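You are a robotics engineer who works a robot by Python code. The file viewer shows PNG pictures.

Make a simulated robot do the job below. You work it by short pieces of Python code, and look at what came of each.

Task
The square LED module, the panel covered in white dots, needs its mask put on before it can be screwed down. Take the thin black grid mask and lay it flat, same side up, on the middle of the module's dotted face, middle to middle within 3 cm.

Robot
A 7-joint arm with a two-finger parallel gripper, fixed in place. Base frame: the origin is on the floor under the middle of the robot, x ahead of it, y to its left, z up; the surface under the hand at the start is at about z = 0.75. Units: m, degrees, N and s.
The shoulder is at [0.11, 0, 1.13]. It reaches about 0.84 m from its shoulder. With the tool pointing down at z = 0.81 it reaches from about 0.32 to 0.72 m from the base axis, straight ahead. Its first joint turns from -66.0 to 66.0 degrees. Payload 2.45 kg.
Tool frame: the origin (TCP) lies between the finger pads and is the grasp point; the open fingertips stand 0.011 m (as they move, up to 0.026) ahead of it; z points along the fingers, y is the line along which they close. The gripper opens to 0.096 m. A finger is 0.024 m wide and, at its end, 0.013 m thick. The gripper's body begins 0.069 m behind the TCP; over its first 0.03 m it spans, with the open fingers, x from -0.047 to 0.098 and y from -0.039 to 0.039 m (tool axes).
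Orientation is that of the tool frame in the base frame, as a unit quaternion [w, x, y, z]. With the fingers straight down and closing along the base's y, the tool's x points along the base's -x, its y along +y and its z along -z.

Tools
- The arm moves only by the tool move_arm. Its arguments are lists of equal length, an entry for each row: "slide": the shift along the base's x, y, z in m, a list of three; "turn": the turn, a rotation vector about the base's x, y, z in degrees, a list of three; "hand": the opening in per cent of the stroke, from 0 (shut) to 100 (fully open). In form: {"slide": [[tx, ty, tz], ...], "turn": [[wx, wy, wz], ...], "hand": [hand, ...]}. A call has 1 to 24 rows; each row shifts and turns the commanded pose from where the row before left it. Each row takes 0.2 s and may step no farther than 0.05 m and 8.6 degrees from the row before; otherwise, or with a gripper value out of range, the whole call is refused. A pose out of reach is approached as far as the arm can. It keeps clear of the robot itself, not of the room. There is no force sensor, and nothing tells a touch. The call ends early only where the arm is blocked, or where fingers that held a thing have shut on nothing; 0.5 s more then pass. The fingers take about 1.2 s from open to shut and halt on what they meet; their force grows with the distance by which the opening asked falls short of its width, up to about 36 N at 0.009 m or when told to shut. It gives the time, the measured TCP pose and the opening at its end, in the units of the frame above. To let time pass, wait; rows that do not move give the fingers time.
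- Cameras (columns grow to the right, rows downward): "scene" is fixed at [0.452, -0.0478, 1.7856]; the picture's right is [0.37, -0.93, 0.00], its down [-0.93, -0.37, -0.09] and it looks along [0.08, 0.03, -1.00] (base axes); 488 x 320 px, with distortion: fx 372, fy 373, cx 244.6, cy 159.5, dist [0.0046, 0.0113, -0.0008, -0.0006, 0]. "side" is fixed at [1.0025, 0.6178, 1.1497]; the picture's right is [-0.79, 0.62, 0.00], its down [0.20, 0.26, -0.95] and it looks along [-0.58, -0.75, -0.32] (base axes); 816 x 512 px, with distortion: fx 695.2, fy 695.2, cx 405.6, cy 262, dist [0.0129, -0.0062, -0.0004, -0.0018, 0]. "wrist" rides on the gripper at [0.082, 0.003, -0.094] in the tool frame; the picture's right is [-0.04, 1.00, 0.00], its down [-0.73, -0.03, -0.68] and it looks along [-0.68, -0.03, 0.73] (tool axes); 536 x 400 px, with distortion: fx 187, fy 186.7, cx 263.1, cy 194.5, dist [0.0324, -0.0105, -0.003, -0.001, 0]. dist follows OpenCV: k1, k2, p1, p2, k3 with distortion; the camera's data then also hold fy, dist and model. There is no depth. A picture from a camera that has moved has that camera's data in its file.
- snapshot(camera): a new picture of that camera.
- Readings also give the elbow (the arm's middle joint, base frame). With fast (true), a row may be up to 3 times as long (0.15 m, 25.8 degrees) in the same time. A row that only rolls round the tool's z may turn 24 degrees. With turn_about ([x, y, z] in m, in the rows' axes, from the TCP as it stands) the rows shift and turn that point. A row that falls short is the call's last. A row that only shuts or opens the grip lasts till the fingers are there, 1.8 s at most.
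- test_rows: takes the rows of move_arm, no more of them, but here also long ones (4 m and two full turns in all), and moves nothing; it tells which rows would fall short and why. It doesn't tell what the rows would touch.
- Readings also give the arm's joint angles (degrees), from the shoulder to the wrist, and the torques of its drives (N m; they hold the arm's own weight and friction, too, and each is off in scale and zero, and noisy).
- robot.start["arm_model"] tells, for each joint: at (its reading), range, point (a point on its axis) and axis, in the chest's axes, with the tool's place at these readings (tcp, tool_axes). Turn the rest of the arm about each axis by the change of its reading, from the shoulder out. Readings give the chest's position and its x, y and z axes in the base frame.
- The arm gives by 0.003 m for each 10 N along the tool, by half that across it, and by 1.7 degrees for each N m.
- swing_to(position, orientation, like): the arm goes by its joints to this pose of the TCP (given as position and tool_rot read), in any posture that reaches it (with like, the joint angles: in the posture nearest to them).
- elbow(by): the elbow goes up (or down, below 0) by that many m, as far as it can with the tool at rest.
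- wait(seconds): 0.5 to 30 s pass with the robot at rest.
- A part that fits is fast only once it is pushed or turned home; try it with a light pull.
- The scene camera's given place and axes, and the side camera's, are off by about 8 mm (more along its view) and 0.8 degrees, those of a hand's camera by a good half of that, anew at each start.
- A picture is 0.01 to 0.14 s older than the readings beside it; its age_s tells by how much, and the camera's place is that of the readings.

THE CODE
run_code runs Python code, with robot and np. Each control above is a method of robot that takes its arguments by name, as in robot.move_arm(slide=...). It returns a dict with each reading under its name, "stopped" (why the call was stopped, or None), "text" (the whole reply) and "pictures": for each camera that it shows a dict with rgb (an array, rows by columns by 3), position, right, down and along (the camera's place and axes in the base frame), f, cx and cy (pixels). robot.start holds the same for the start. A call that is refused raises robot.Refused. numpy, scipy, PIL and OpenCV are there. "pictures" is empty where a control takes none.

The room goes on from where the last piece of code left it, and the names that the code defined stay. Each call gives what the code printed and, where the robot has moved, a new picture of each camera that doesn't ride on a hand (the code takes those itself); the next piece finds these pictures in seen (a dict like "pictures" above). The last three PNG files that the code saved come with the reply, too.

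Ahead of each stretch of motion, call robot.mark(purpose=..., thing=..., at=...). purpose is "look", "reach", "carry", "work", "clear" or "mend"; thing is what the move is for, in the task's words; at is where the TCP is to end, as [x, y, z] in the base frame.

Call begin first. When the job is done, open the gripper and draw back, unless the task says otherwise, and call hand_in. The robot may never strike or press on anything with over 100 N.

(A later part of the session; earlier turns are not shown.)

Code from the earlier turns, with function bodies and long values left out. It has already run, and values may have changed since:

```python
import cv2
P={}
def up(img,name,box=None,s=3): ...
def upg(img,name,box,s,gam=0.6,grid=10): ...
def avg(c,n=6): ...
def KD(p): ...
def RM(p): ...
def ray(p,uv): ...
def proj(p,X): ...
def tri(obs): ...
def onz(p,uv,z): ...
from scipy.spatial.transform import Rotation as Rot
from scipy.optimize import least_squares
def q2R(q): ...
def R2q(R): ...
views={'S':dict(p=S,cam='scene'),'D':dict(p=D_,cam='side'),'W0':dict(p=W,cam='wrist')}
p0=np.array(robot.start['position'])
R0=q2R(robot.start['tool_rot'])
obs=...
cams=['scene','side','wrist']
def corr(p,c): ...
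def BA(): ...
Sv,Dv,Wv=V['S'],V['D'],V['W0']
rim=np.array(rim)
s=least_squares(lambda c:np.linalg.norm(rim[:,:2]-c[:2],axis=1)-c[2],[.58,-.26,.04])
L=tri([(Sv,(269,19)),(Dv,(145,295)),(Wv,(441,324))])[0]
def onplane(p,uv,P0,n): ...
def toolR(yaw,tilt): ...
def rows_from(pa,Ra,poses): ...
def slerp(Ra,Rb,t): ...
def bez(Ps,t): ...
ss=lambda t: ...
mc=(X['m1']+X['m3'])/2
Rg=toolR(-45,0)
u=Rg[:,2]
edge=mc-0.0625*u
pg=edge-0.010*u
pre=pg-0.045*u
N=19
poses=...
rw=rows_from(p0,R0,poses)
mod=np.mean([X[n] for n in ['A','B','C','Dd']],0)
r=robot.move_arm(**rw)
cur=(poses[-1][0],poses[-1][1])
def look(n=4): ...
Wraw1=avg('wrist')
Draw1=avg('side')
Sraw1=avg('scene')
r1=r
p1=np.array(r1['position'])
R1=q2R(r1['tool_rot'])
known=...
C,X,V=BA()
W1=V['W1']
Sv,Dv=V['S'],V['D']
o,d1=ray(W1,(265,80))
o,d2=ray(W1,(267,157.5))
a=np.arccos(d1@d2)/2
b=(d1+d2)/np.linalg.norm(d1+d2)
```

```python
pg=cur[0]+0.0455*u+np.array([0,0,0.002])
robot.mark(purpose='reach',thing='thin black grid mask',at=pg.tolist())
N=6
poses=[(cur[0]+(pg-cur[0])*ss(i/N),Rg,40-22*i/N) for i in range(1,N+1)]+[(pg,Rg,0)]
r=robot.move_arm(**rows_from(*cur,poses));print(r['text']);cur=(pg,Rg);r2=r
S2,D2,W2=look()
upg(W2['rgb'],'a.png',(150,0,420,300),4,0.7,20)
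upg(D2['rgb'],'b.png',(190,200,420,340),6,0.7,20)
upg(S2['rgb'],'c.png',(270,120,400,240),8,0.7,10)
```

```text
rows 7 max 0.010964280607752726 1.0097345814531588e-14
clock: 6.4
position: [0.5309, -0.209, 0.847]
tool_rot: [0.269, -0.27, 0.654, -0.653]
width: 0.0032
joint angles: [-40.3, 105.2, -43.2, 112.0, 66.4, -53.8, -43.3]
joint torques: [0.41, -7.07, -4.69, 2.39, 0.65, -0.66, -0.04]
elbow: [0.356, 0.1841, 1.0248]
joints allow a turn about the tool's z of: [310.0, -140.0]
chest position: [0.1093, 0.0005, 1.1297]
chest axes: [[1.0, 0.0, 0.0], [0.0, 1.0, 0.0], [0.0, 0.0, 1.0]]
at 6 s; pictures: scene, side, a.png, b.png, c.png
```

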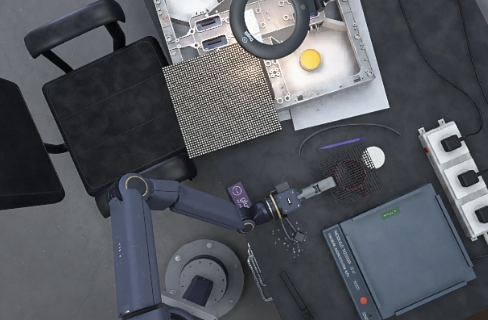

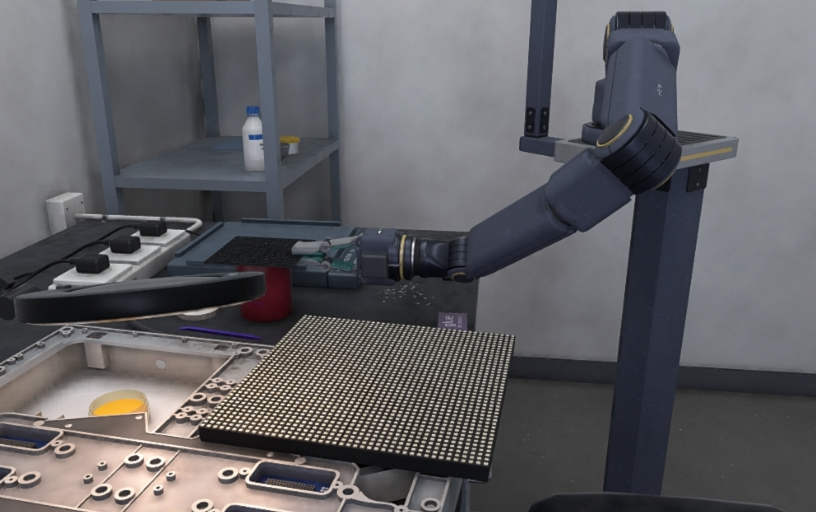

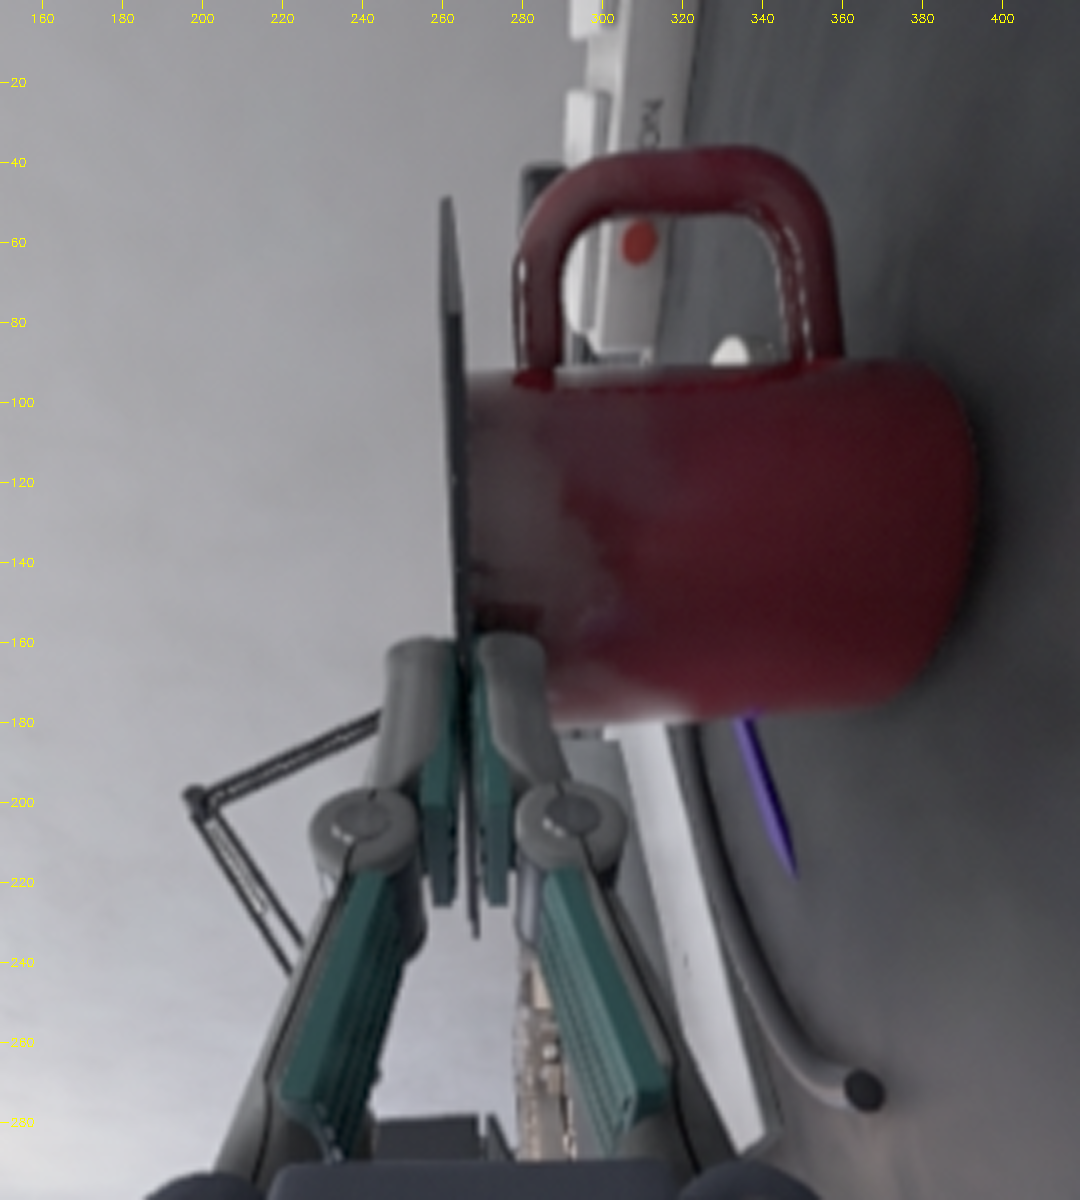

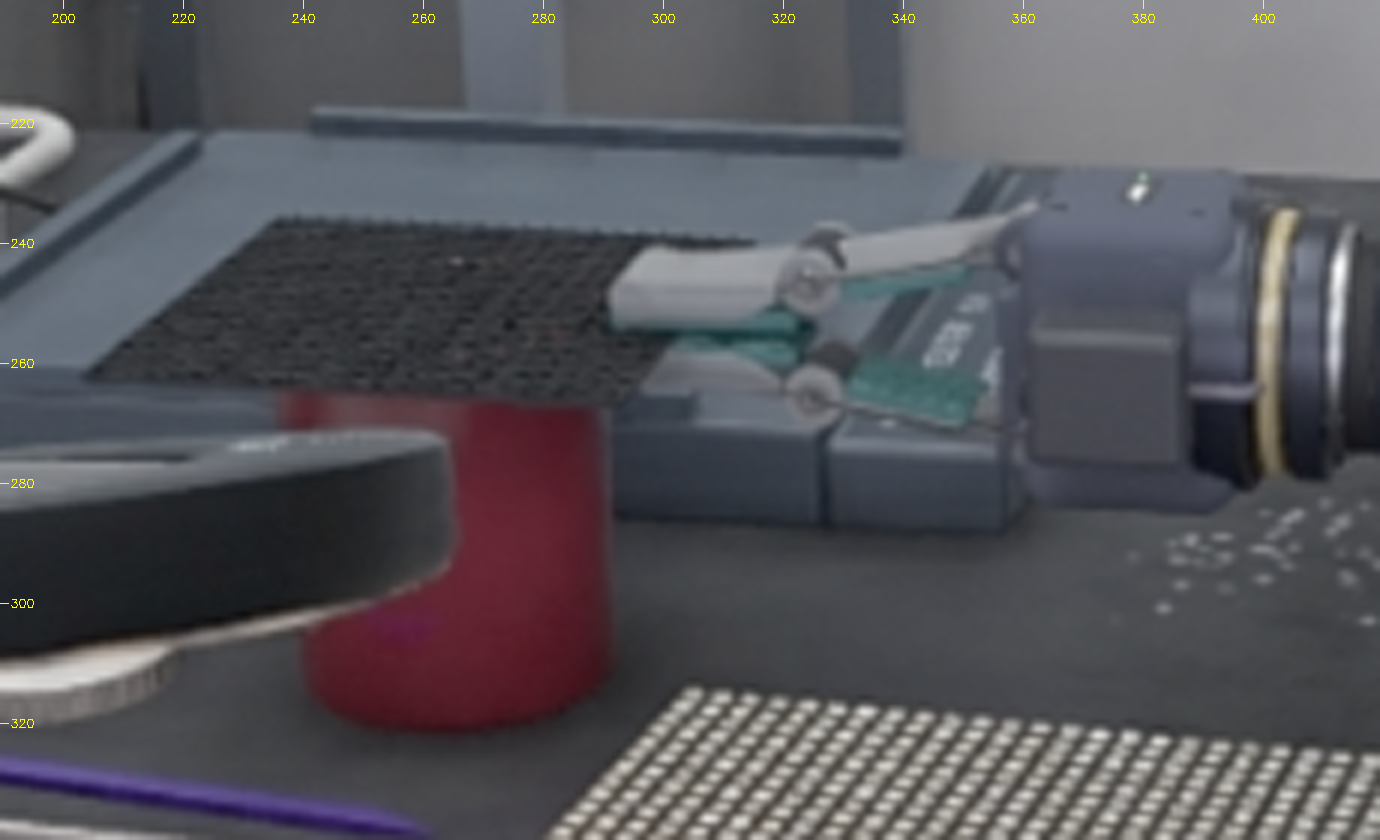

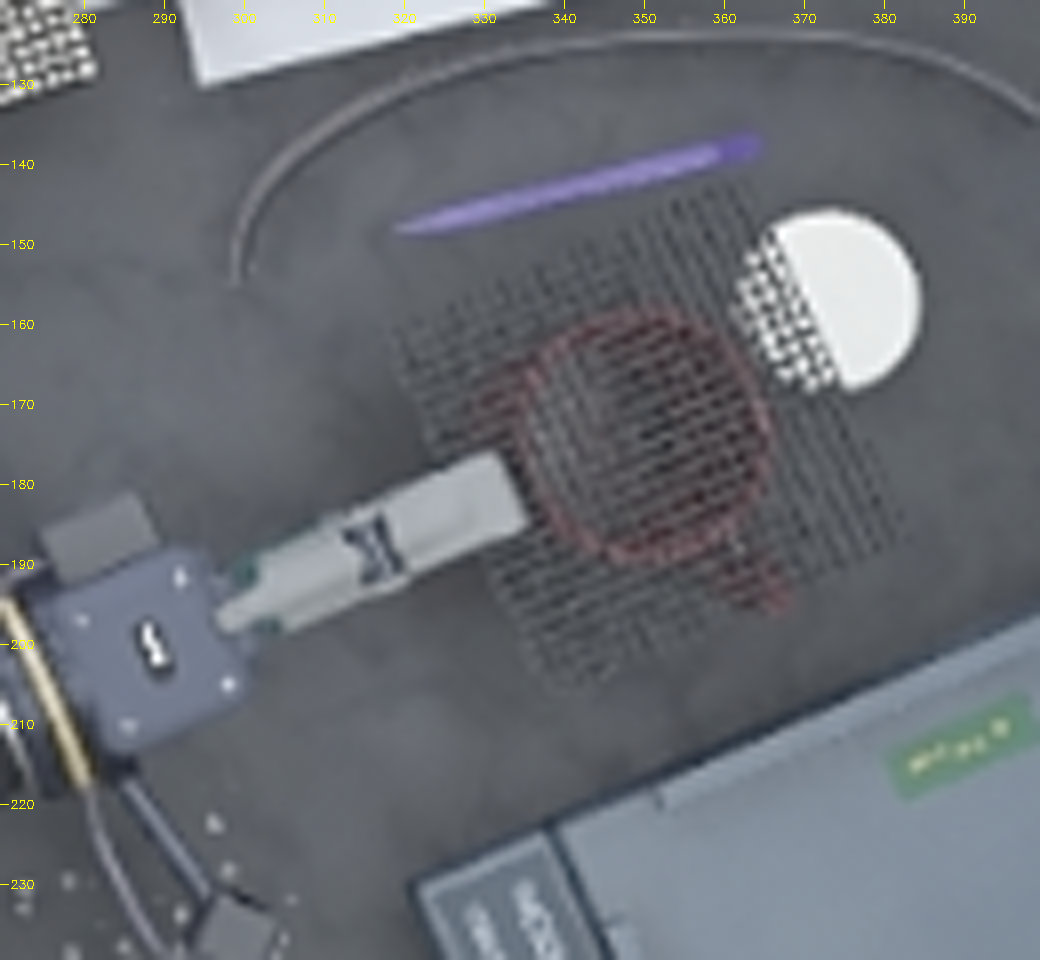

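```python
mod=np.mean([X[n] for n in ['A','B','C','Dd']],0);print(mod)
yaw=-51.1; v=toolR(yaw,0)[:,2]; Rp=toolR(yaw,18)
far=mod+(0.0625+0.001)*v+[0,0,0.0015]
pp=far-0.1345*Rp[:,2]; ph=pp+[0,0,0.007];print(pp)
N=22
ctrl=[pg,pg+[0,0,0.075],[0.52,-0.08,0.91],ph+[-0.012,0.008,0.055],ph]
poses=[(bez(ctrl,ss(i/N)),slerp(Rg,Rp,ss((i/N-0.3)/0.65)),0) for i in range(1,N+1)]
mt=np.array([[.0625,0,.0095],[.0625,0,.1345],[-.0625,0,.1345],[-.0625,0,.0095]])
for p,R,g in poses:
    c=p+mt@R.T; print(p,'low',round(c[:,2].min(),3),'lamp xy gap',round(np.linalg.norm(c[:,:2]-L[:2],axis=1).min()-0.095,3),'top',round(c[:,2].max(),3))
rw=rows_from(*cur,poses);print(robot.test_rows(**rw)['text'])
```

```text
[0.6458 0.1132 0.827 ]
[0.6054 0.1633 0.8701]
[ 0.5311 -0.2104  0.849 ] low 0.849 lamp xy gap 0.254 top 0.849
[ 0.5311 -0.21    0.8539] low 0.854 lamp xy gap 0.254 top 0.854
[ 0.531  -0.2084  0.8611] low 0.861 lamp xy gap 0.253 top 0.861
[ 0.5308 -0.2045  0.8697] low 0.87 lamp xy gap 0.25 top 0.87
[ 0.5307 -0.1971  0.8786] low 0.879 lamp xy gap 0.245 top 0.879
[ 0.5309 -0.185   0.8872] low 0.887 lamp xy gap 0.237 top 0.887
[ 0.5317 -0.1673  0.8949] low 0.895 lamp xy gap 0.226 top 0.895
[ 0.5335 -0.1438  0.9014] low 0.9 lamp xy gap 0.211 top 0.901
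[ 0.5365 -0.1145  0.9065] low 0.903 lamp xy gap 0.186 top 0.906
[ 0.5411 -0.0804  0.9102] low 0.904 lamp xy gap 0.158 top 0.91
[ 0.5472 -0.0427  0.9126] low 0.903 lamp xy gap 0.127 top 0.912
[ 0.5545 -0.0035  0.9136] low 0.9 lamp xy gap 0.096 top 0.913
[0.5629 0.035  0.9133] low 0.895 lamp xy gap 0.069 top 0.912
[0.5716 0.0707 0.9116] low 0.889 lamp xy gap 0.047 top 0.91
[0.58   0.1015 0.9086] low 0.882 lamp xy gap 0.033 top 0.907
[0.5876 0.1262 0.9043] low 0.874 lamp xy gap 0.025 top 0.902
[0.594 0.144 0.899] low 0.865 lamp xy gap 0.022 top 0.897
[0.5988 0.1553 0.893 ] low 0.856 lamp xy gap 0.021 top 0.89
[0.6021 0.1612 0.8871] low 0.847 lamp xy gap 0.021 top 0.884
[0.6041 0.1633 0.882 ] low 0.841 lamp xy gap 0.02 top 0.879
[0.6051 0.1635 0.8784] low 0.837 lamp xy gap 0.019 top 0.875
[0.6054 0.1633 0.8771] low 0.836 lamp xy gap 0.019 top 0.874
rows 22 max 0.03989884637999133 1.9870557735558347
every row is in reach
at 6 s; pictures: scene, side
```

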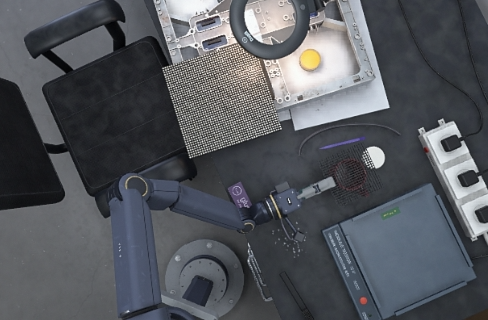

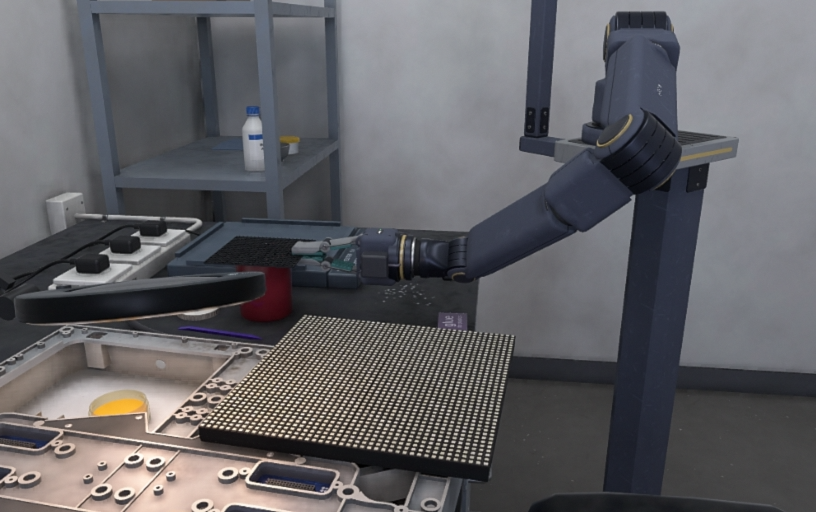

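```python
robot.mark(purpose='carry',thing='thin black grid mask',at=pp.tolist())
r=robot.move_arm(**rw);print(r['text']);cur=(poses[-1][0],poses[-1][1]);r3=r
S3,D3,W3=look()
upg(W3['rgb'],'a.png',(130,0,480,300),4,0.7,20)
upg(D3['rgb'],'b.png',(190,230,600,490),3.5,0.8,20)
upg(S3['rgb'],'c.png',(140,20,300,180),7,0.8,10)
```

```text
clock: 11.1
position: [0.6031, 0.1651, 0.8758]
tool_rot: [0.199, -0.271, 0.762, -0.554]
width: 0.0032
joint angles: [-48.8, 75.2, -11.1, 76.4, 110.6, -68.6, -122.1]
joint torques: [0.54, -12.74, -2.41, -1.89, -0.79, -1.02, 0.0]
elbow: [0.3249, 0.2345, 1.1892]
joints allow a turn about the tool's z of: [300.0, -50.0]
chest position: [0.1093, 0.0005, 1.1297]
chest axes: [[1.0, 0.0, 0.0], [0.0, 1.0, 0.0], [0.0, 0.0, 1.0]]
at 11 s; pictures: scene, side, a.png, b.png, c.png
```

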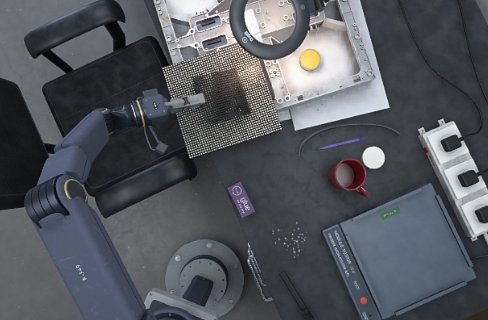

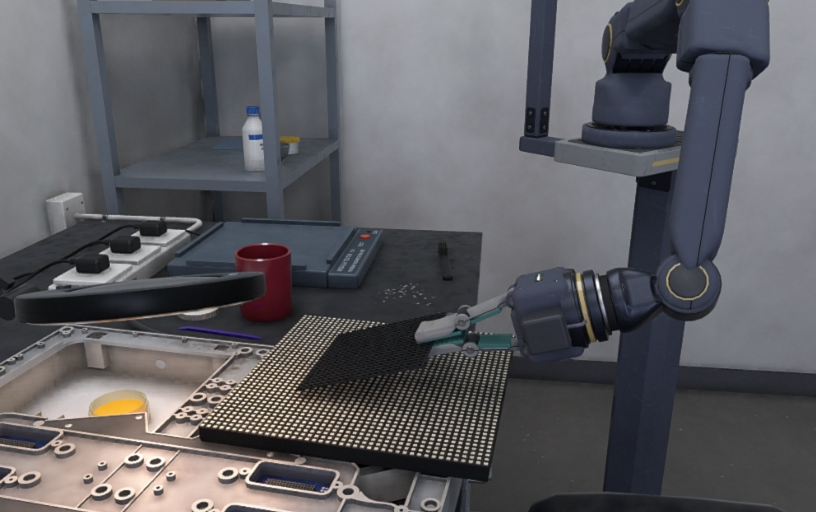

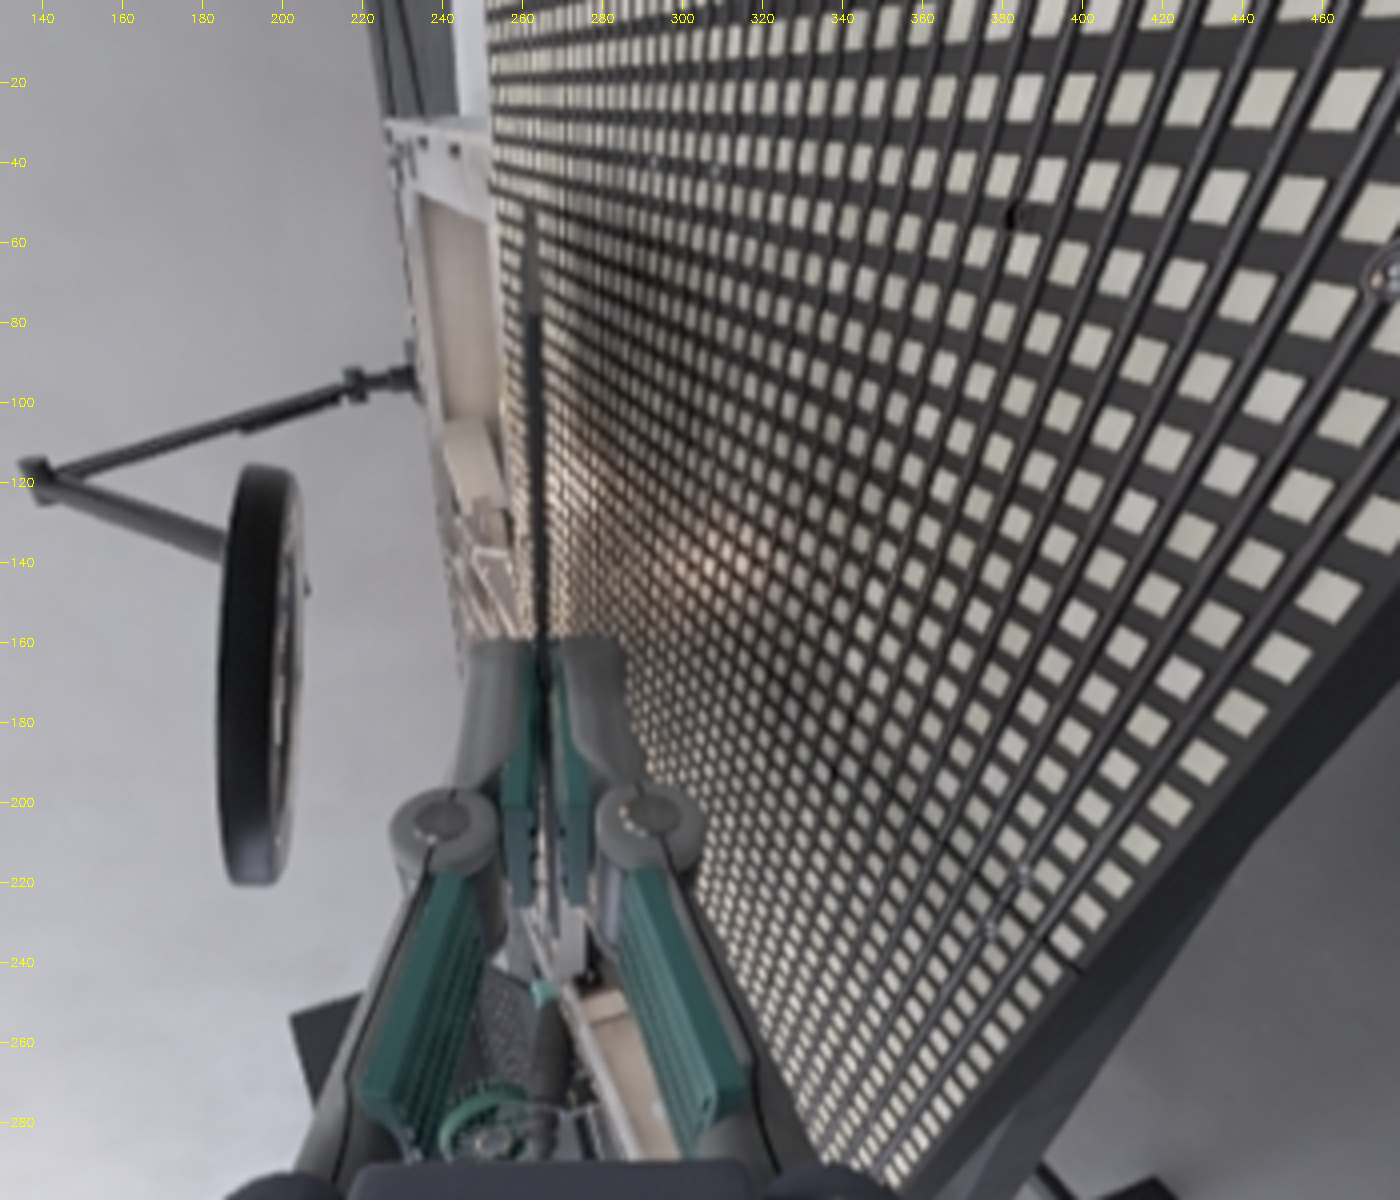

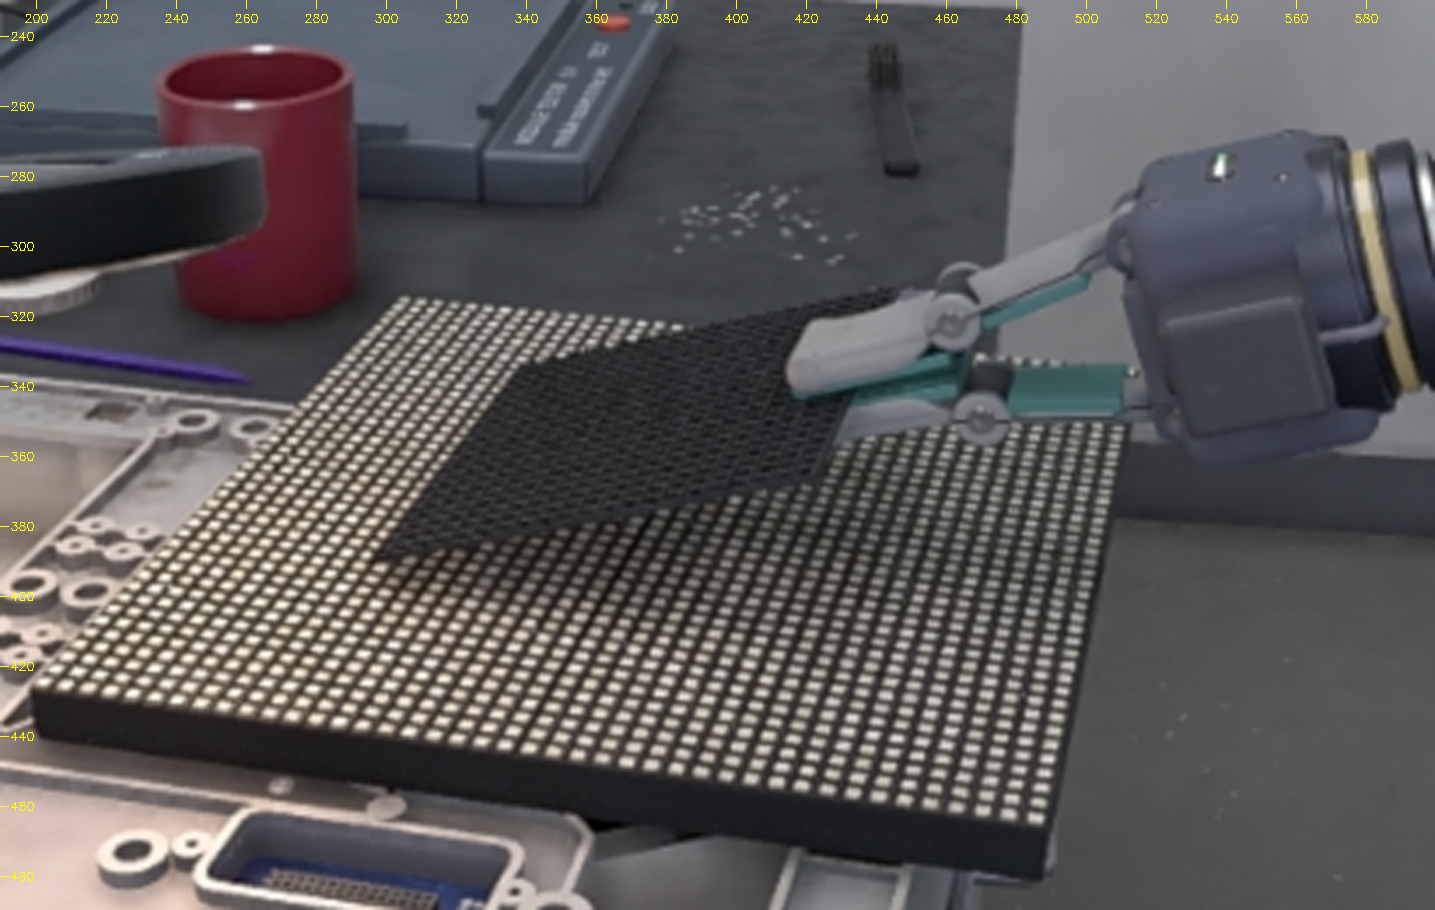

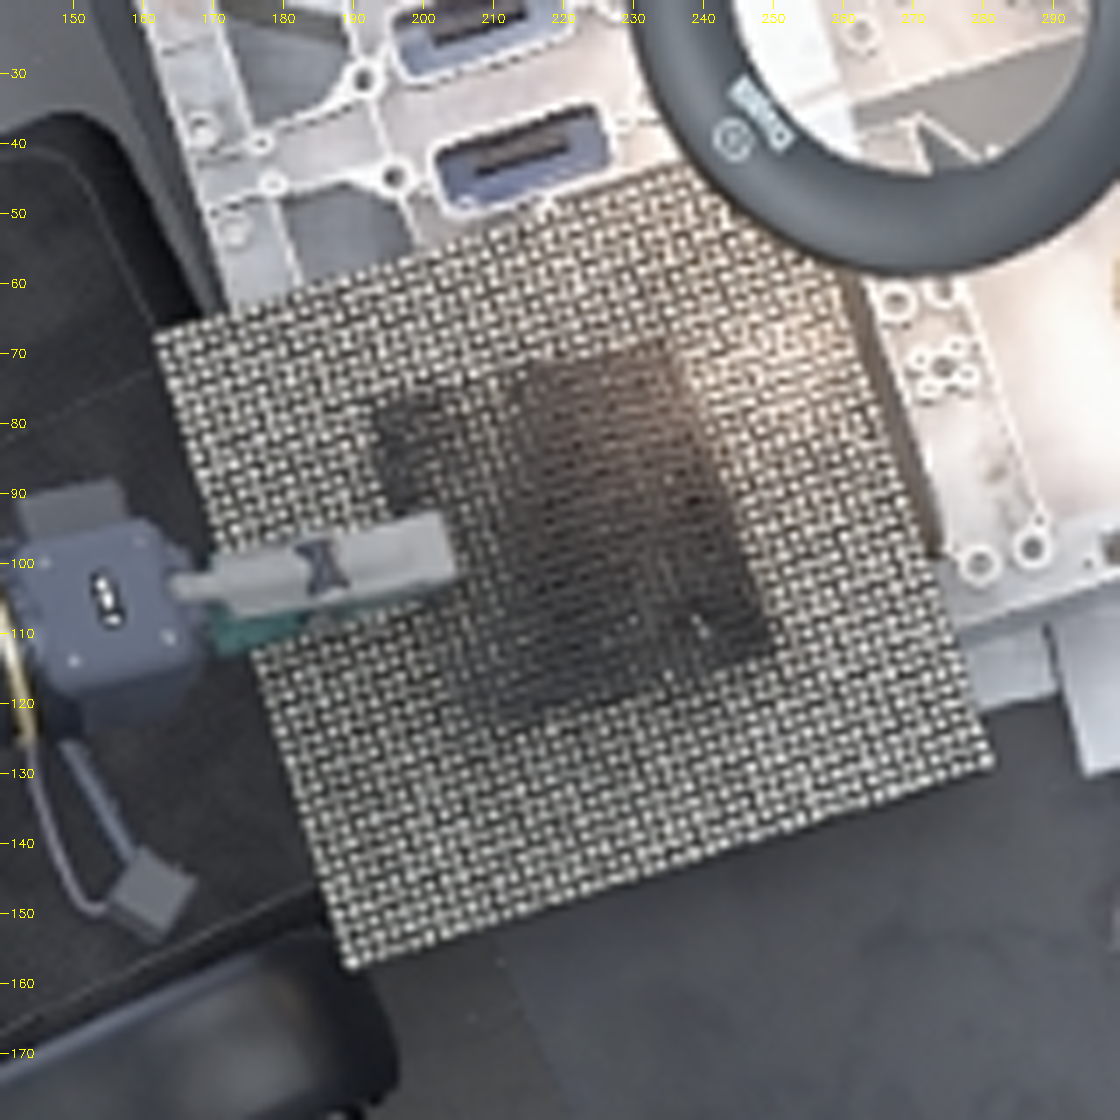

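```python
p3=np.array(r3['position']);R3=q2R(r3['tool_rot']);print(p3-cur[0],Rot.from_matrix(R3@cur[1].T).as_rotvec(degrees=True))
c=p3+mt@R3.T;print(c);print(proj(D3,c),proj(S3,c))
print(tri([(S3,(250.5,112.5)),(D3,(338,334))]),tri([(S3,(236,67.5)),(D3,(296.5,389))]))
g=cv2.GaussianBlur(W3['rgb'].mean(2),(0,0),0.7)
m=(g>110).astype(np.uint8);m[:,:335]=0;m[230:]=0
n,lab,st,ce=cv2.connectedComponentsWithStats(m,connectivity=4)
pts=np.array([onz(W3,ce[i],mod[2]) for i in range(1,n) if 15<st[i,4]<500 and st[i,0]>336 and st[i,1]>1 and st[i,0]+st[i,2]<534 and st[i,1]+st[i,3]<229])
w=np.cross([0,0,1],v);ab=np.c_[(pts-mod)@v,(pts-mod)@w]
for k in (0,1):
    ps=np.linspace(.005,.0075,500);sc=[abs(np.exp(2j*np.pi*ab[:,k]/p).mean()) for p in ps];pb=ps[np.argmax(sc)]
    print(len(ab),'pitch',pb,max(sc),'face z',W3['position'][2]-(W3['position'][2]-mod[2])*.00625/pb)
print(np.sort(ab[:,0])[:8])
for uv in [(285,160),(285,172),(293,204),(305,207),(268,159)]: print(R3.T@(onplane(W3,uv,p3+R3@[0.012,0,0],R3[:,0])-p3))
for uv in [(470,349),(471,356),(415,342),(414.5,334),(430,356),(461.5,322)]: print('D',R3.T@(onplane(D3,uv,p3+R3@[-0.013,0,0],R3[:,0])-p3))
```

```text
[-0.0023  0.0018 -0.0013] [ 0.0323 -0.1957  0.3804]
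[[0.5605 0.1185 0.8727]
 [0.6358 0.0265 0.8343]
 [0.7326 0.1057 0.8346]
 [0.6572 0.1977 0.8731]]
[[447.5256 312.491 ]
 [338.1439 335.7078]
 [295.2034 391.5203]
 [423.1295 367.2267]] [[204.793  124.3805]
 [250.7159 112.8426]
 [235.8794  67.4647]
 [189.7878  76.9149]]
(array([0.6361, 0.0271, 0.8366]), [array([ 0., -0.]), array([0.1, 0. ])]) (array([0.7315, 0.1053, 0.8368]), [array([-0.2,  0.1]), array([-0.6, -0.1])])
119 pitch 0.005816633266533066 0.9977979646962565 face z 0.8214094800498318
119 pitch 0.005801603206412826 0.9982860970974581 face z 0.8211998947960418
[-0.124  -0.1239 -0.1239 -0.1239 -0.1239 -0.1239 -0.1239 -0.1239]
[0.012  0.015  0.0206]
[0.012  0.0137 0.0062]
[ 0.012   0.0154 -0.0231]
[ 0.012   0.0213 -0.0256]
[0.012  0.0031 0.0228]
D [-0.013   0.0125 -0.022 ]
D [-0.013   0.0195 -0.0209]
D [-0.013  -0.0049  0.0267]
D [-0.013  -0.0127  0.0247]
D [-0.013   0.0118  0.0169]
D [-0.013  -0.0149 -0.0218]
at 11 s; pictures: none, as the robot has not moved
```

```python
from scipy.ndimage import map_coordinates
t=np.linspace(0,1,2000);out=0
for s_ in np.linspace(0.02,0.3,40):
    a=X['C']+(X['B']-X['C'])*s_;b=X['Dd']+(X['A']-X['Dd'])*s_
    uv=proj(V['D'],a+(b-a)*t[:,None]);y=map_coordinates(P['side']['rgb'].mean(2),[uv[:,1],uv[:,0]],order=1)
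    fs=np.linspace(30,50,401);out=out+np.array([abs(((y-y.mean())*np.exp(2j*np.pi*f*t)).mean()) for f in fs])
nf=fs[np.argmax(out)];print(nf,np.linalg.norm(X['C']-X['Dd']))
print(W3['position'],W3['position'][2]-(W3['position'][2]-mod[2])*(.25/round(nf))/.00581)
```

```text
41.8 0.24854153659763134
[0.4816 0.1814 0.9023] 0.8251738915917087
at 11 s; pictures: none, as the robot has not moved
```

```python
zf=0.8268
off=p3-cur[0]
pa=cur[0]+0.002*v+[0,0,-0.0055]
A_=[(cur[0]+(pa-cur[0])*ss(i/3),Rp,0) for i in (1,2,3)]
wd=0.029;ql=np.array([0,wd/2,0.0255])
B_=[(pa,Rp,g_) for g_ in (15,23,30)]
Q0=pa+off+Rp@ql; s0=(Q0-mod)@v;h0=Q0[2]-zf;print(s0,h0)
N=11
for i in range(1,N+1):
    t=i/N;R=toolR(yaw,18+24*ss(t/0.6));h=h0+(0.013-h0)*ss(t/0.6);s_=s0+(-0.074-s0)*ss(t**1.35)
    Q=Q0+(s_-s0)*v+[0,0,h-h0];B_.append((Q-R@ql-off,R,30))
tt=robot.test_rows(**rows_from(*cur,A_+B_))['text'];print(tt)
assert 'every row' in tt
robot.mark(purpose='carry',thing='thin black grid mask',at=pa.tolist())
r=robot.move_arm(**rows_from(*cur,A_));print(r['position'],r['stopped']);cur=(pa,Rp)
off2=np.array(r['position'])-pa;print(off,off2)
if r['stopped'] is None and off2[2]>off[2]-0.0015:
    robot.mark(purpose='clear',thing='thin black grid mask',at=B_[-1][0].tolist())
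    r=robot.move_arm(**rows_from(*cur,B_));print(r['text']);cur=B_[-1][:2];r4=r
S4,D4,W4=look()
upg(W4['rgb'],'a.png',(100,0,450,300),4,0.7,20)
upg(D4['rgb'],'b.png',(190,230,600,490),3.5,0.8,20)
upg(S4['rgb'],'c.png',(140,20,300,180),7,0.8,10)
```

```text
-0.04545177378293917 0.02182974715715924
rows 17 max 0.004405118354522197 5.3927706820268755
every row is in reach
rows 3 max 0.0028177981266546623 7.641276553866804e-15
[0.6052, 0.1636, 0.8709] None
[-0.0023  0.0018 -0.0013] [-0.0014  0.0018 -0.0007]
rows 14 max 0.004405118354522197 5.3927706820268755
clock: 15.9
position: [0.5945, 0.1769, 0.8694]
tool_rot: [0.136, -0.305, 0.861, -0.384]
width: 0.0286
joint angles: [-39.4, 63.7, -1.8, 83.1, 117.3, -54.5, -132.2]
joint torques: [0.06, -13.05, -1.43, -3.07, -0.61, -0.69, 0.01]
elbow: [0.3472, 0.1899, 1.2493]
joints allow a turn about the tool's z of: [330.0, -40.0]
chest position: [0.1093, 0.0005, 1.1297]
chest axes: [[1.0, 0.0, 0.0], [0.0, 1.0, 0.0], [0.0, 0.0, 1.0]]
at 16 s; pictures: scene, side, a.png, b.png, c.png
```

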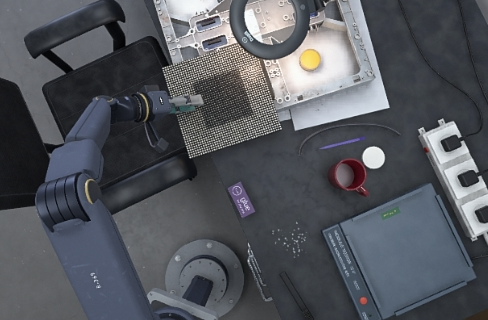

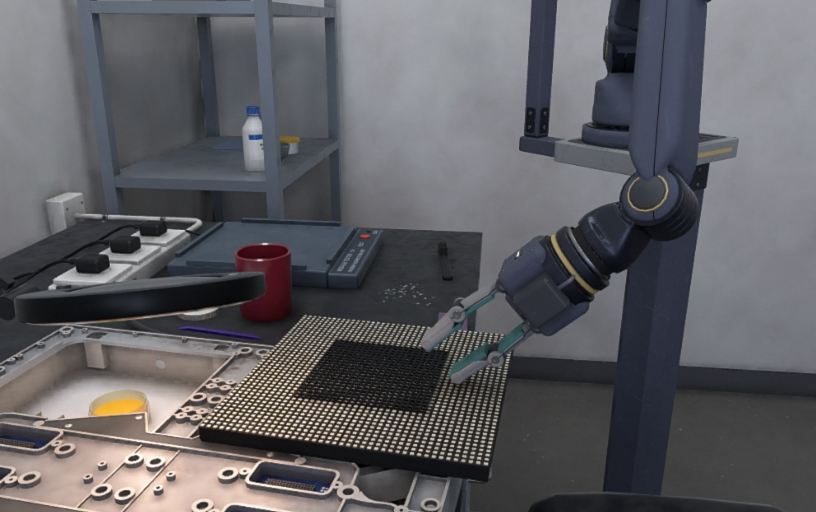

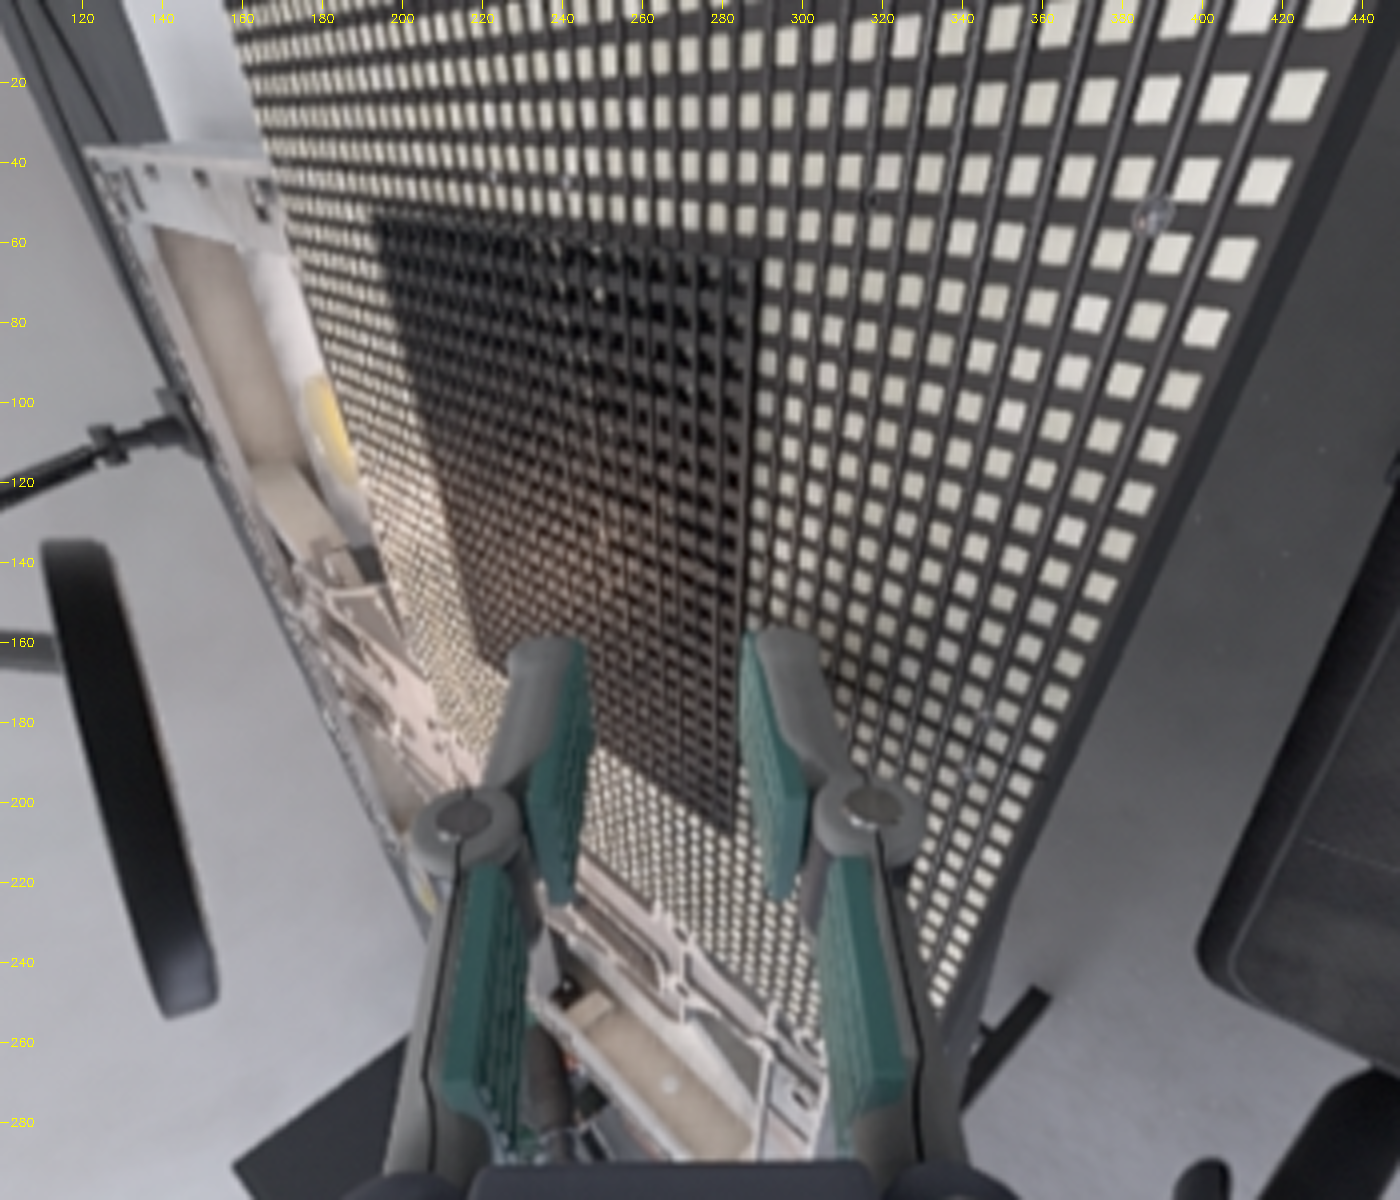

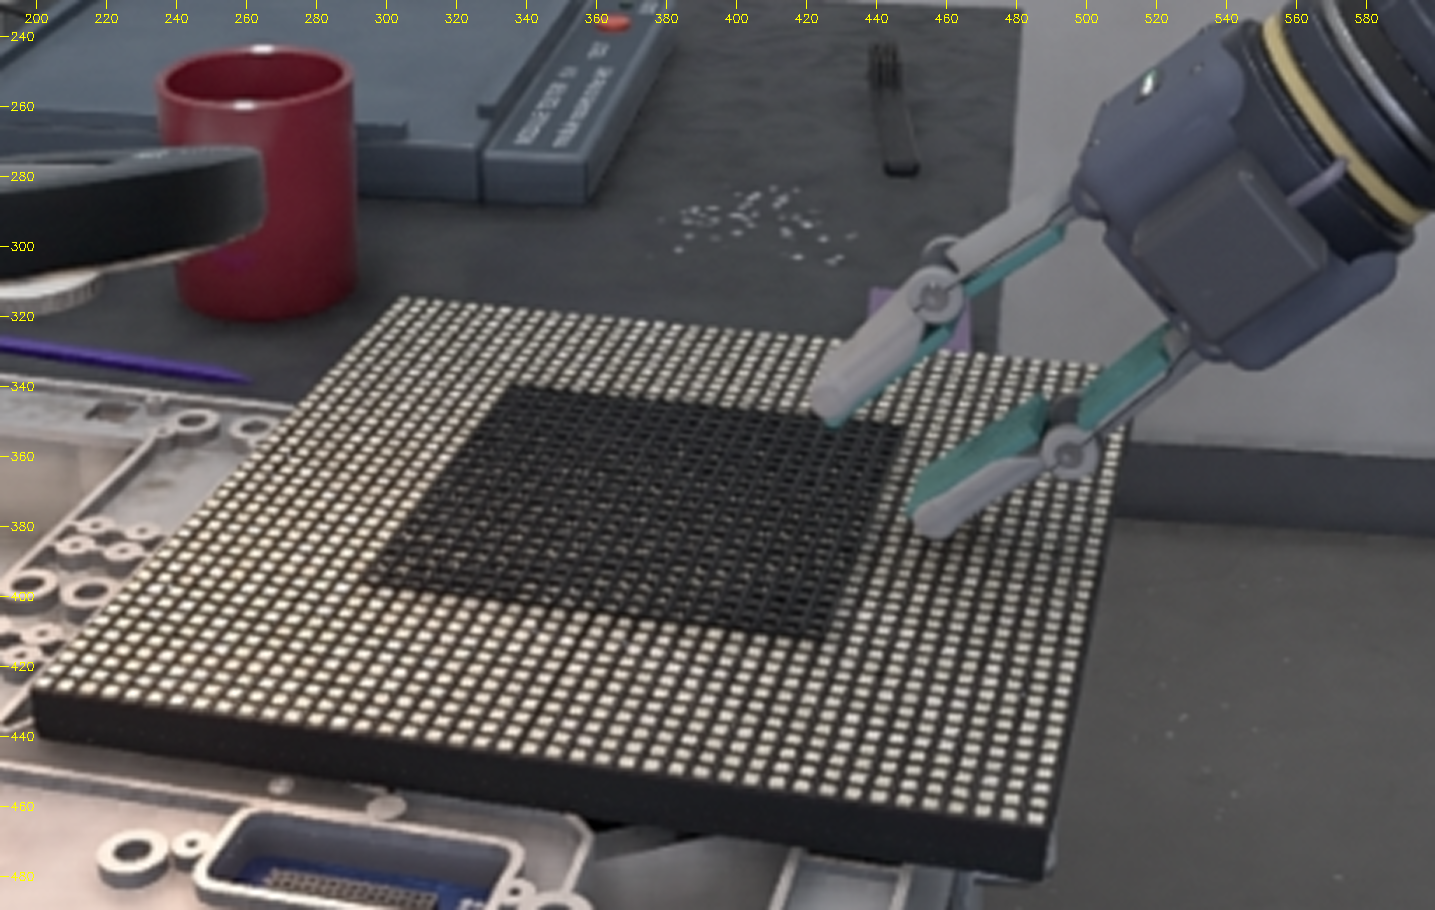

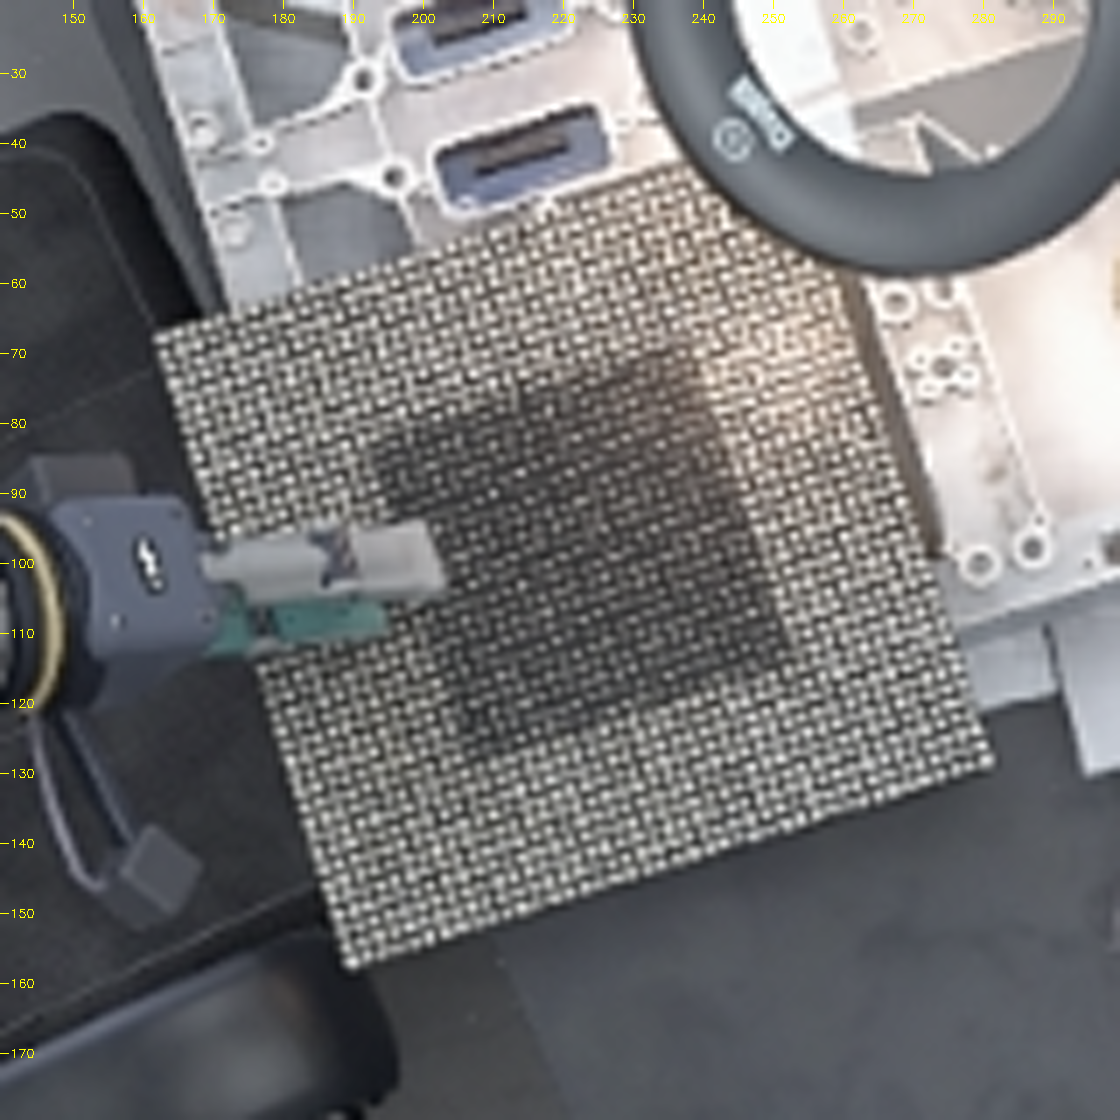

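```python
pe=cur[0]-0.06*v+[0,0,0.11]
N=8
poses=[(cur[0]+(pe-cur[0])*ss(i/N),cur[1],30+70*ss((i-2)/(N-2))) for i in range(1,N+1)]
rw=rows_from(*cur,poses);tt=robot.test_rows(**rw)['text'];print(tt);assert 'every row' in tt
robot.mark(purpose='clear',thing='thin black grid mask',at=pe.tolist())
r=robot.move_arm(**rw);print(r['text']);cur=(pe,cur[1])
S5,D5,W5=look()
cs=[tri([(S5,a),(D5,b)]) for a,b in [((252.5,114),(336,339.5)),((238.5,68),(293,395)),((192,83),(425,410.5)),((206,128.5),(448,351))]]
for c_ in cs:print(c_)
print('offset',np.mean([c_[0] for c_ in cs],0)-mod)
upg(D5['rgb'],'b.png',(190,230,600,490),3.5,0.8,20)
up(np.clip(np.abs(S5['rgb']-P['scene']['rgb'])*4,0,255),'c.png',s=2)
```

```text
rows 8 max 0.02300423093940076 0.0
every row is in reach
clock: 18.0
position: [0.5566, 0.2239, 0.9786]
tool_rot: [0.136, -0.307, 0.861, -0.382]
width: 0.096
joint angles: [-43.5, 49.6, 2.6, 86.2, 123.7, -65.9, -139.3]
joint torques: [-0.11, -11.65, -0.73, -3.83, -0.71, -0.74, -0.02]
elbow: [0.299, 0.1797, 1.3172]
joints allow a turn about the tool's z of: [320.0, -30.0]
chest position: [0.1093, 0.0005, 1.1297]
chest axes: [[1.0, 0.0, 0.0], [0.0, 1.0, 0.0], [0.0, 0.0, 1.0]]
(array([0.6359, 0.0217, 0.828 ]), [array([-0.,  0.]), array([-0.1, -0. ])])
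(array([0.734 , 0.1004, 0.8294]), [array([-0.5,  0.4]), array([-1.7, -0.2])])
(array([0.6544, 0.1977, 0.8297]), [array([ 0., -0.]), array([0.1, 0. ])])
(array([0.5578, 0.1189, 0.8284]), [array([ 0.3, -0.2]), array([0.8, 0. ])])
offset [-0.0003 -0.0035  0.0018]
at 18 s; pictures: scene, side, b.png, c.png
```

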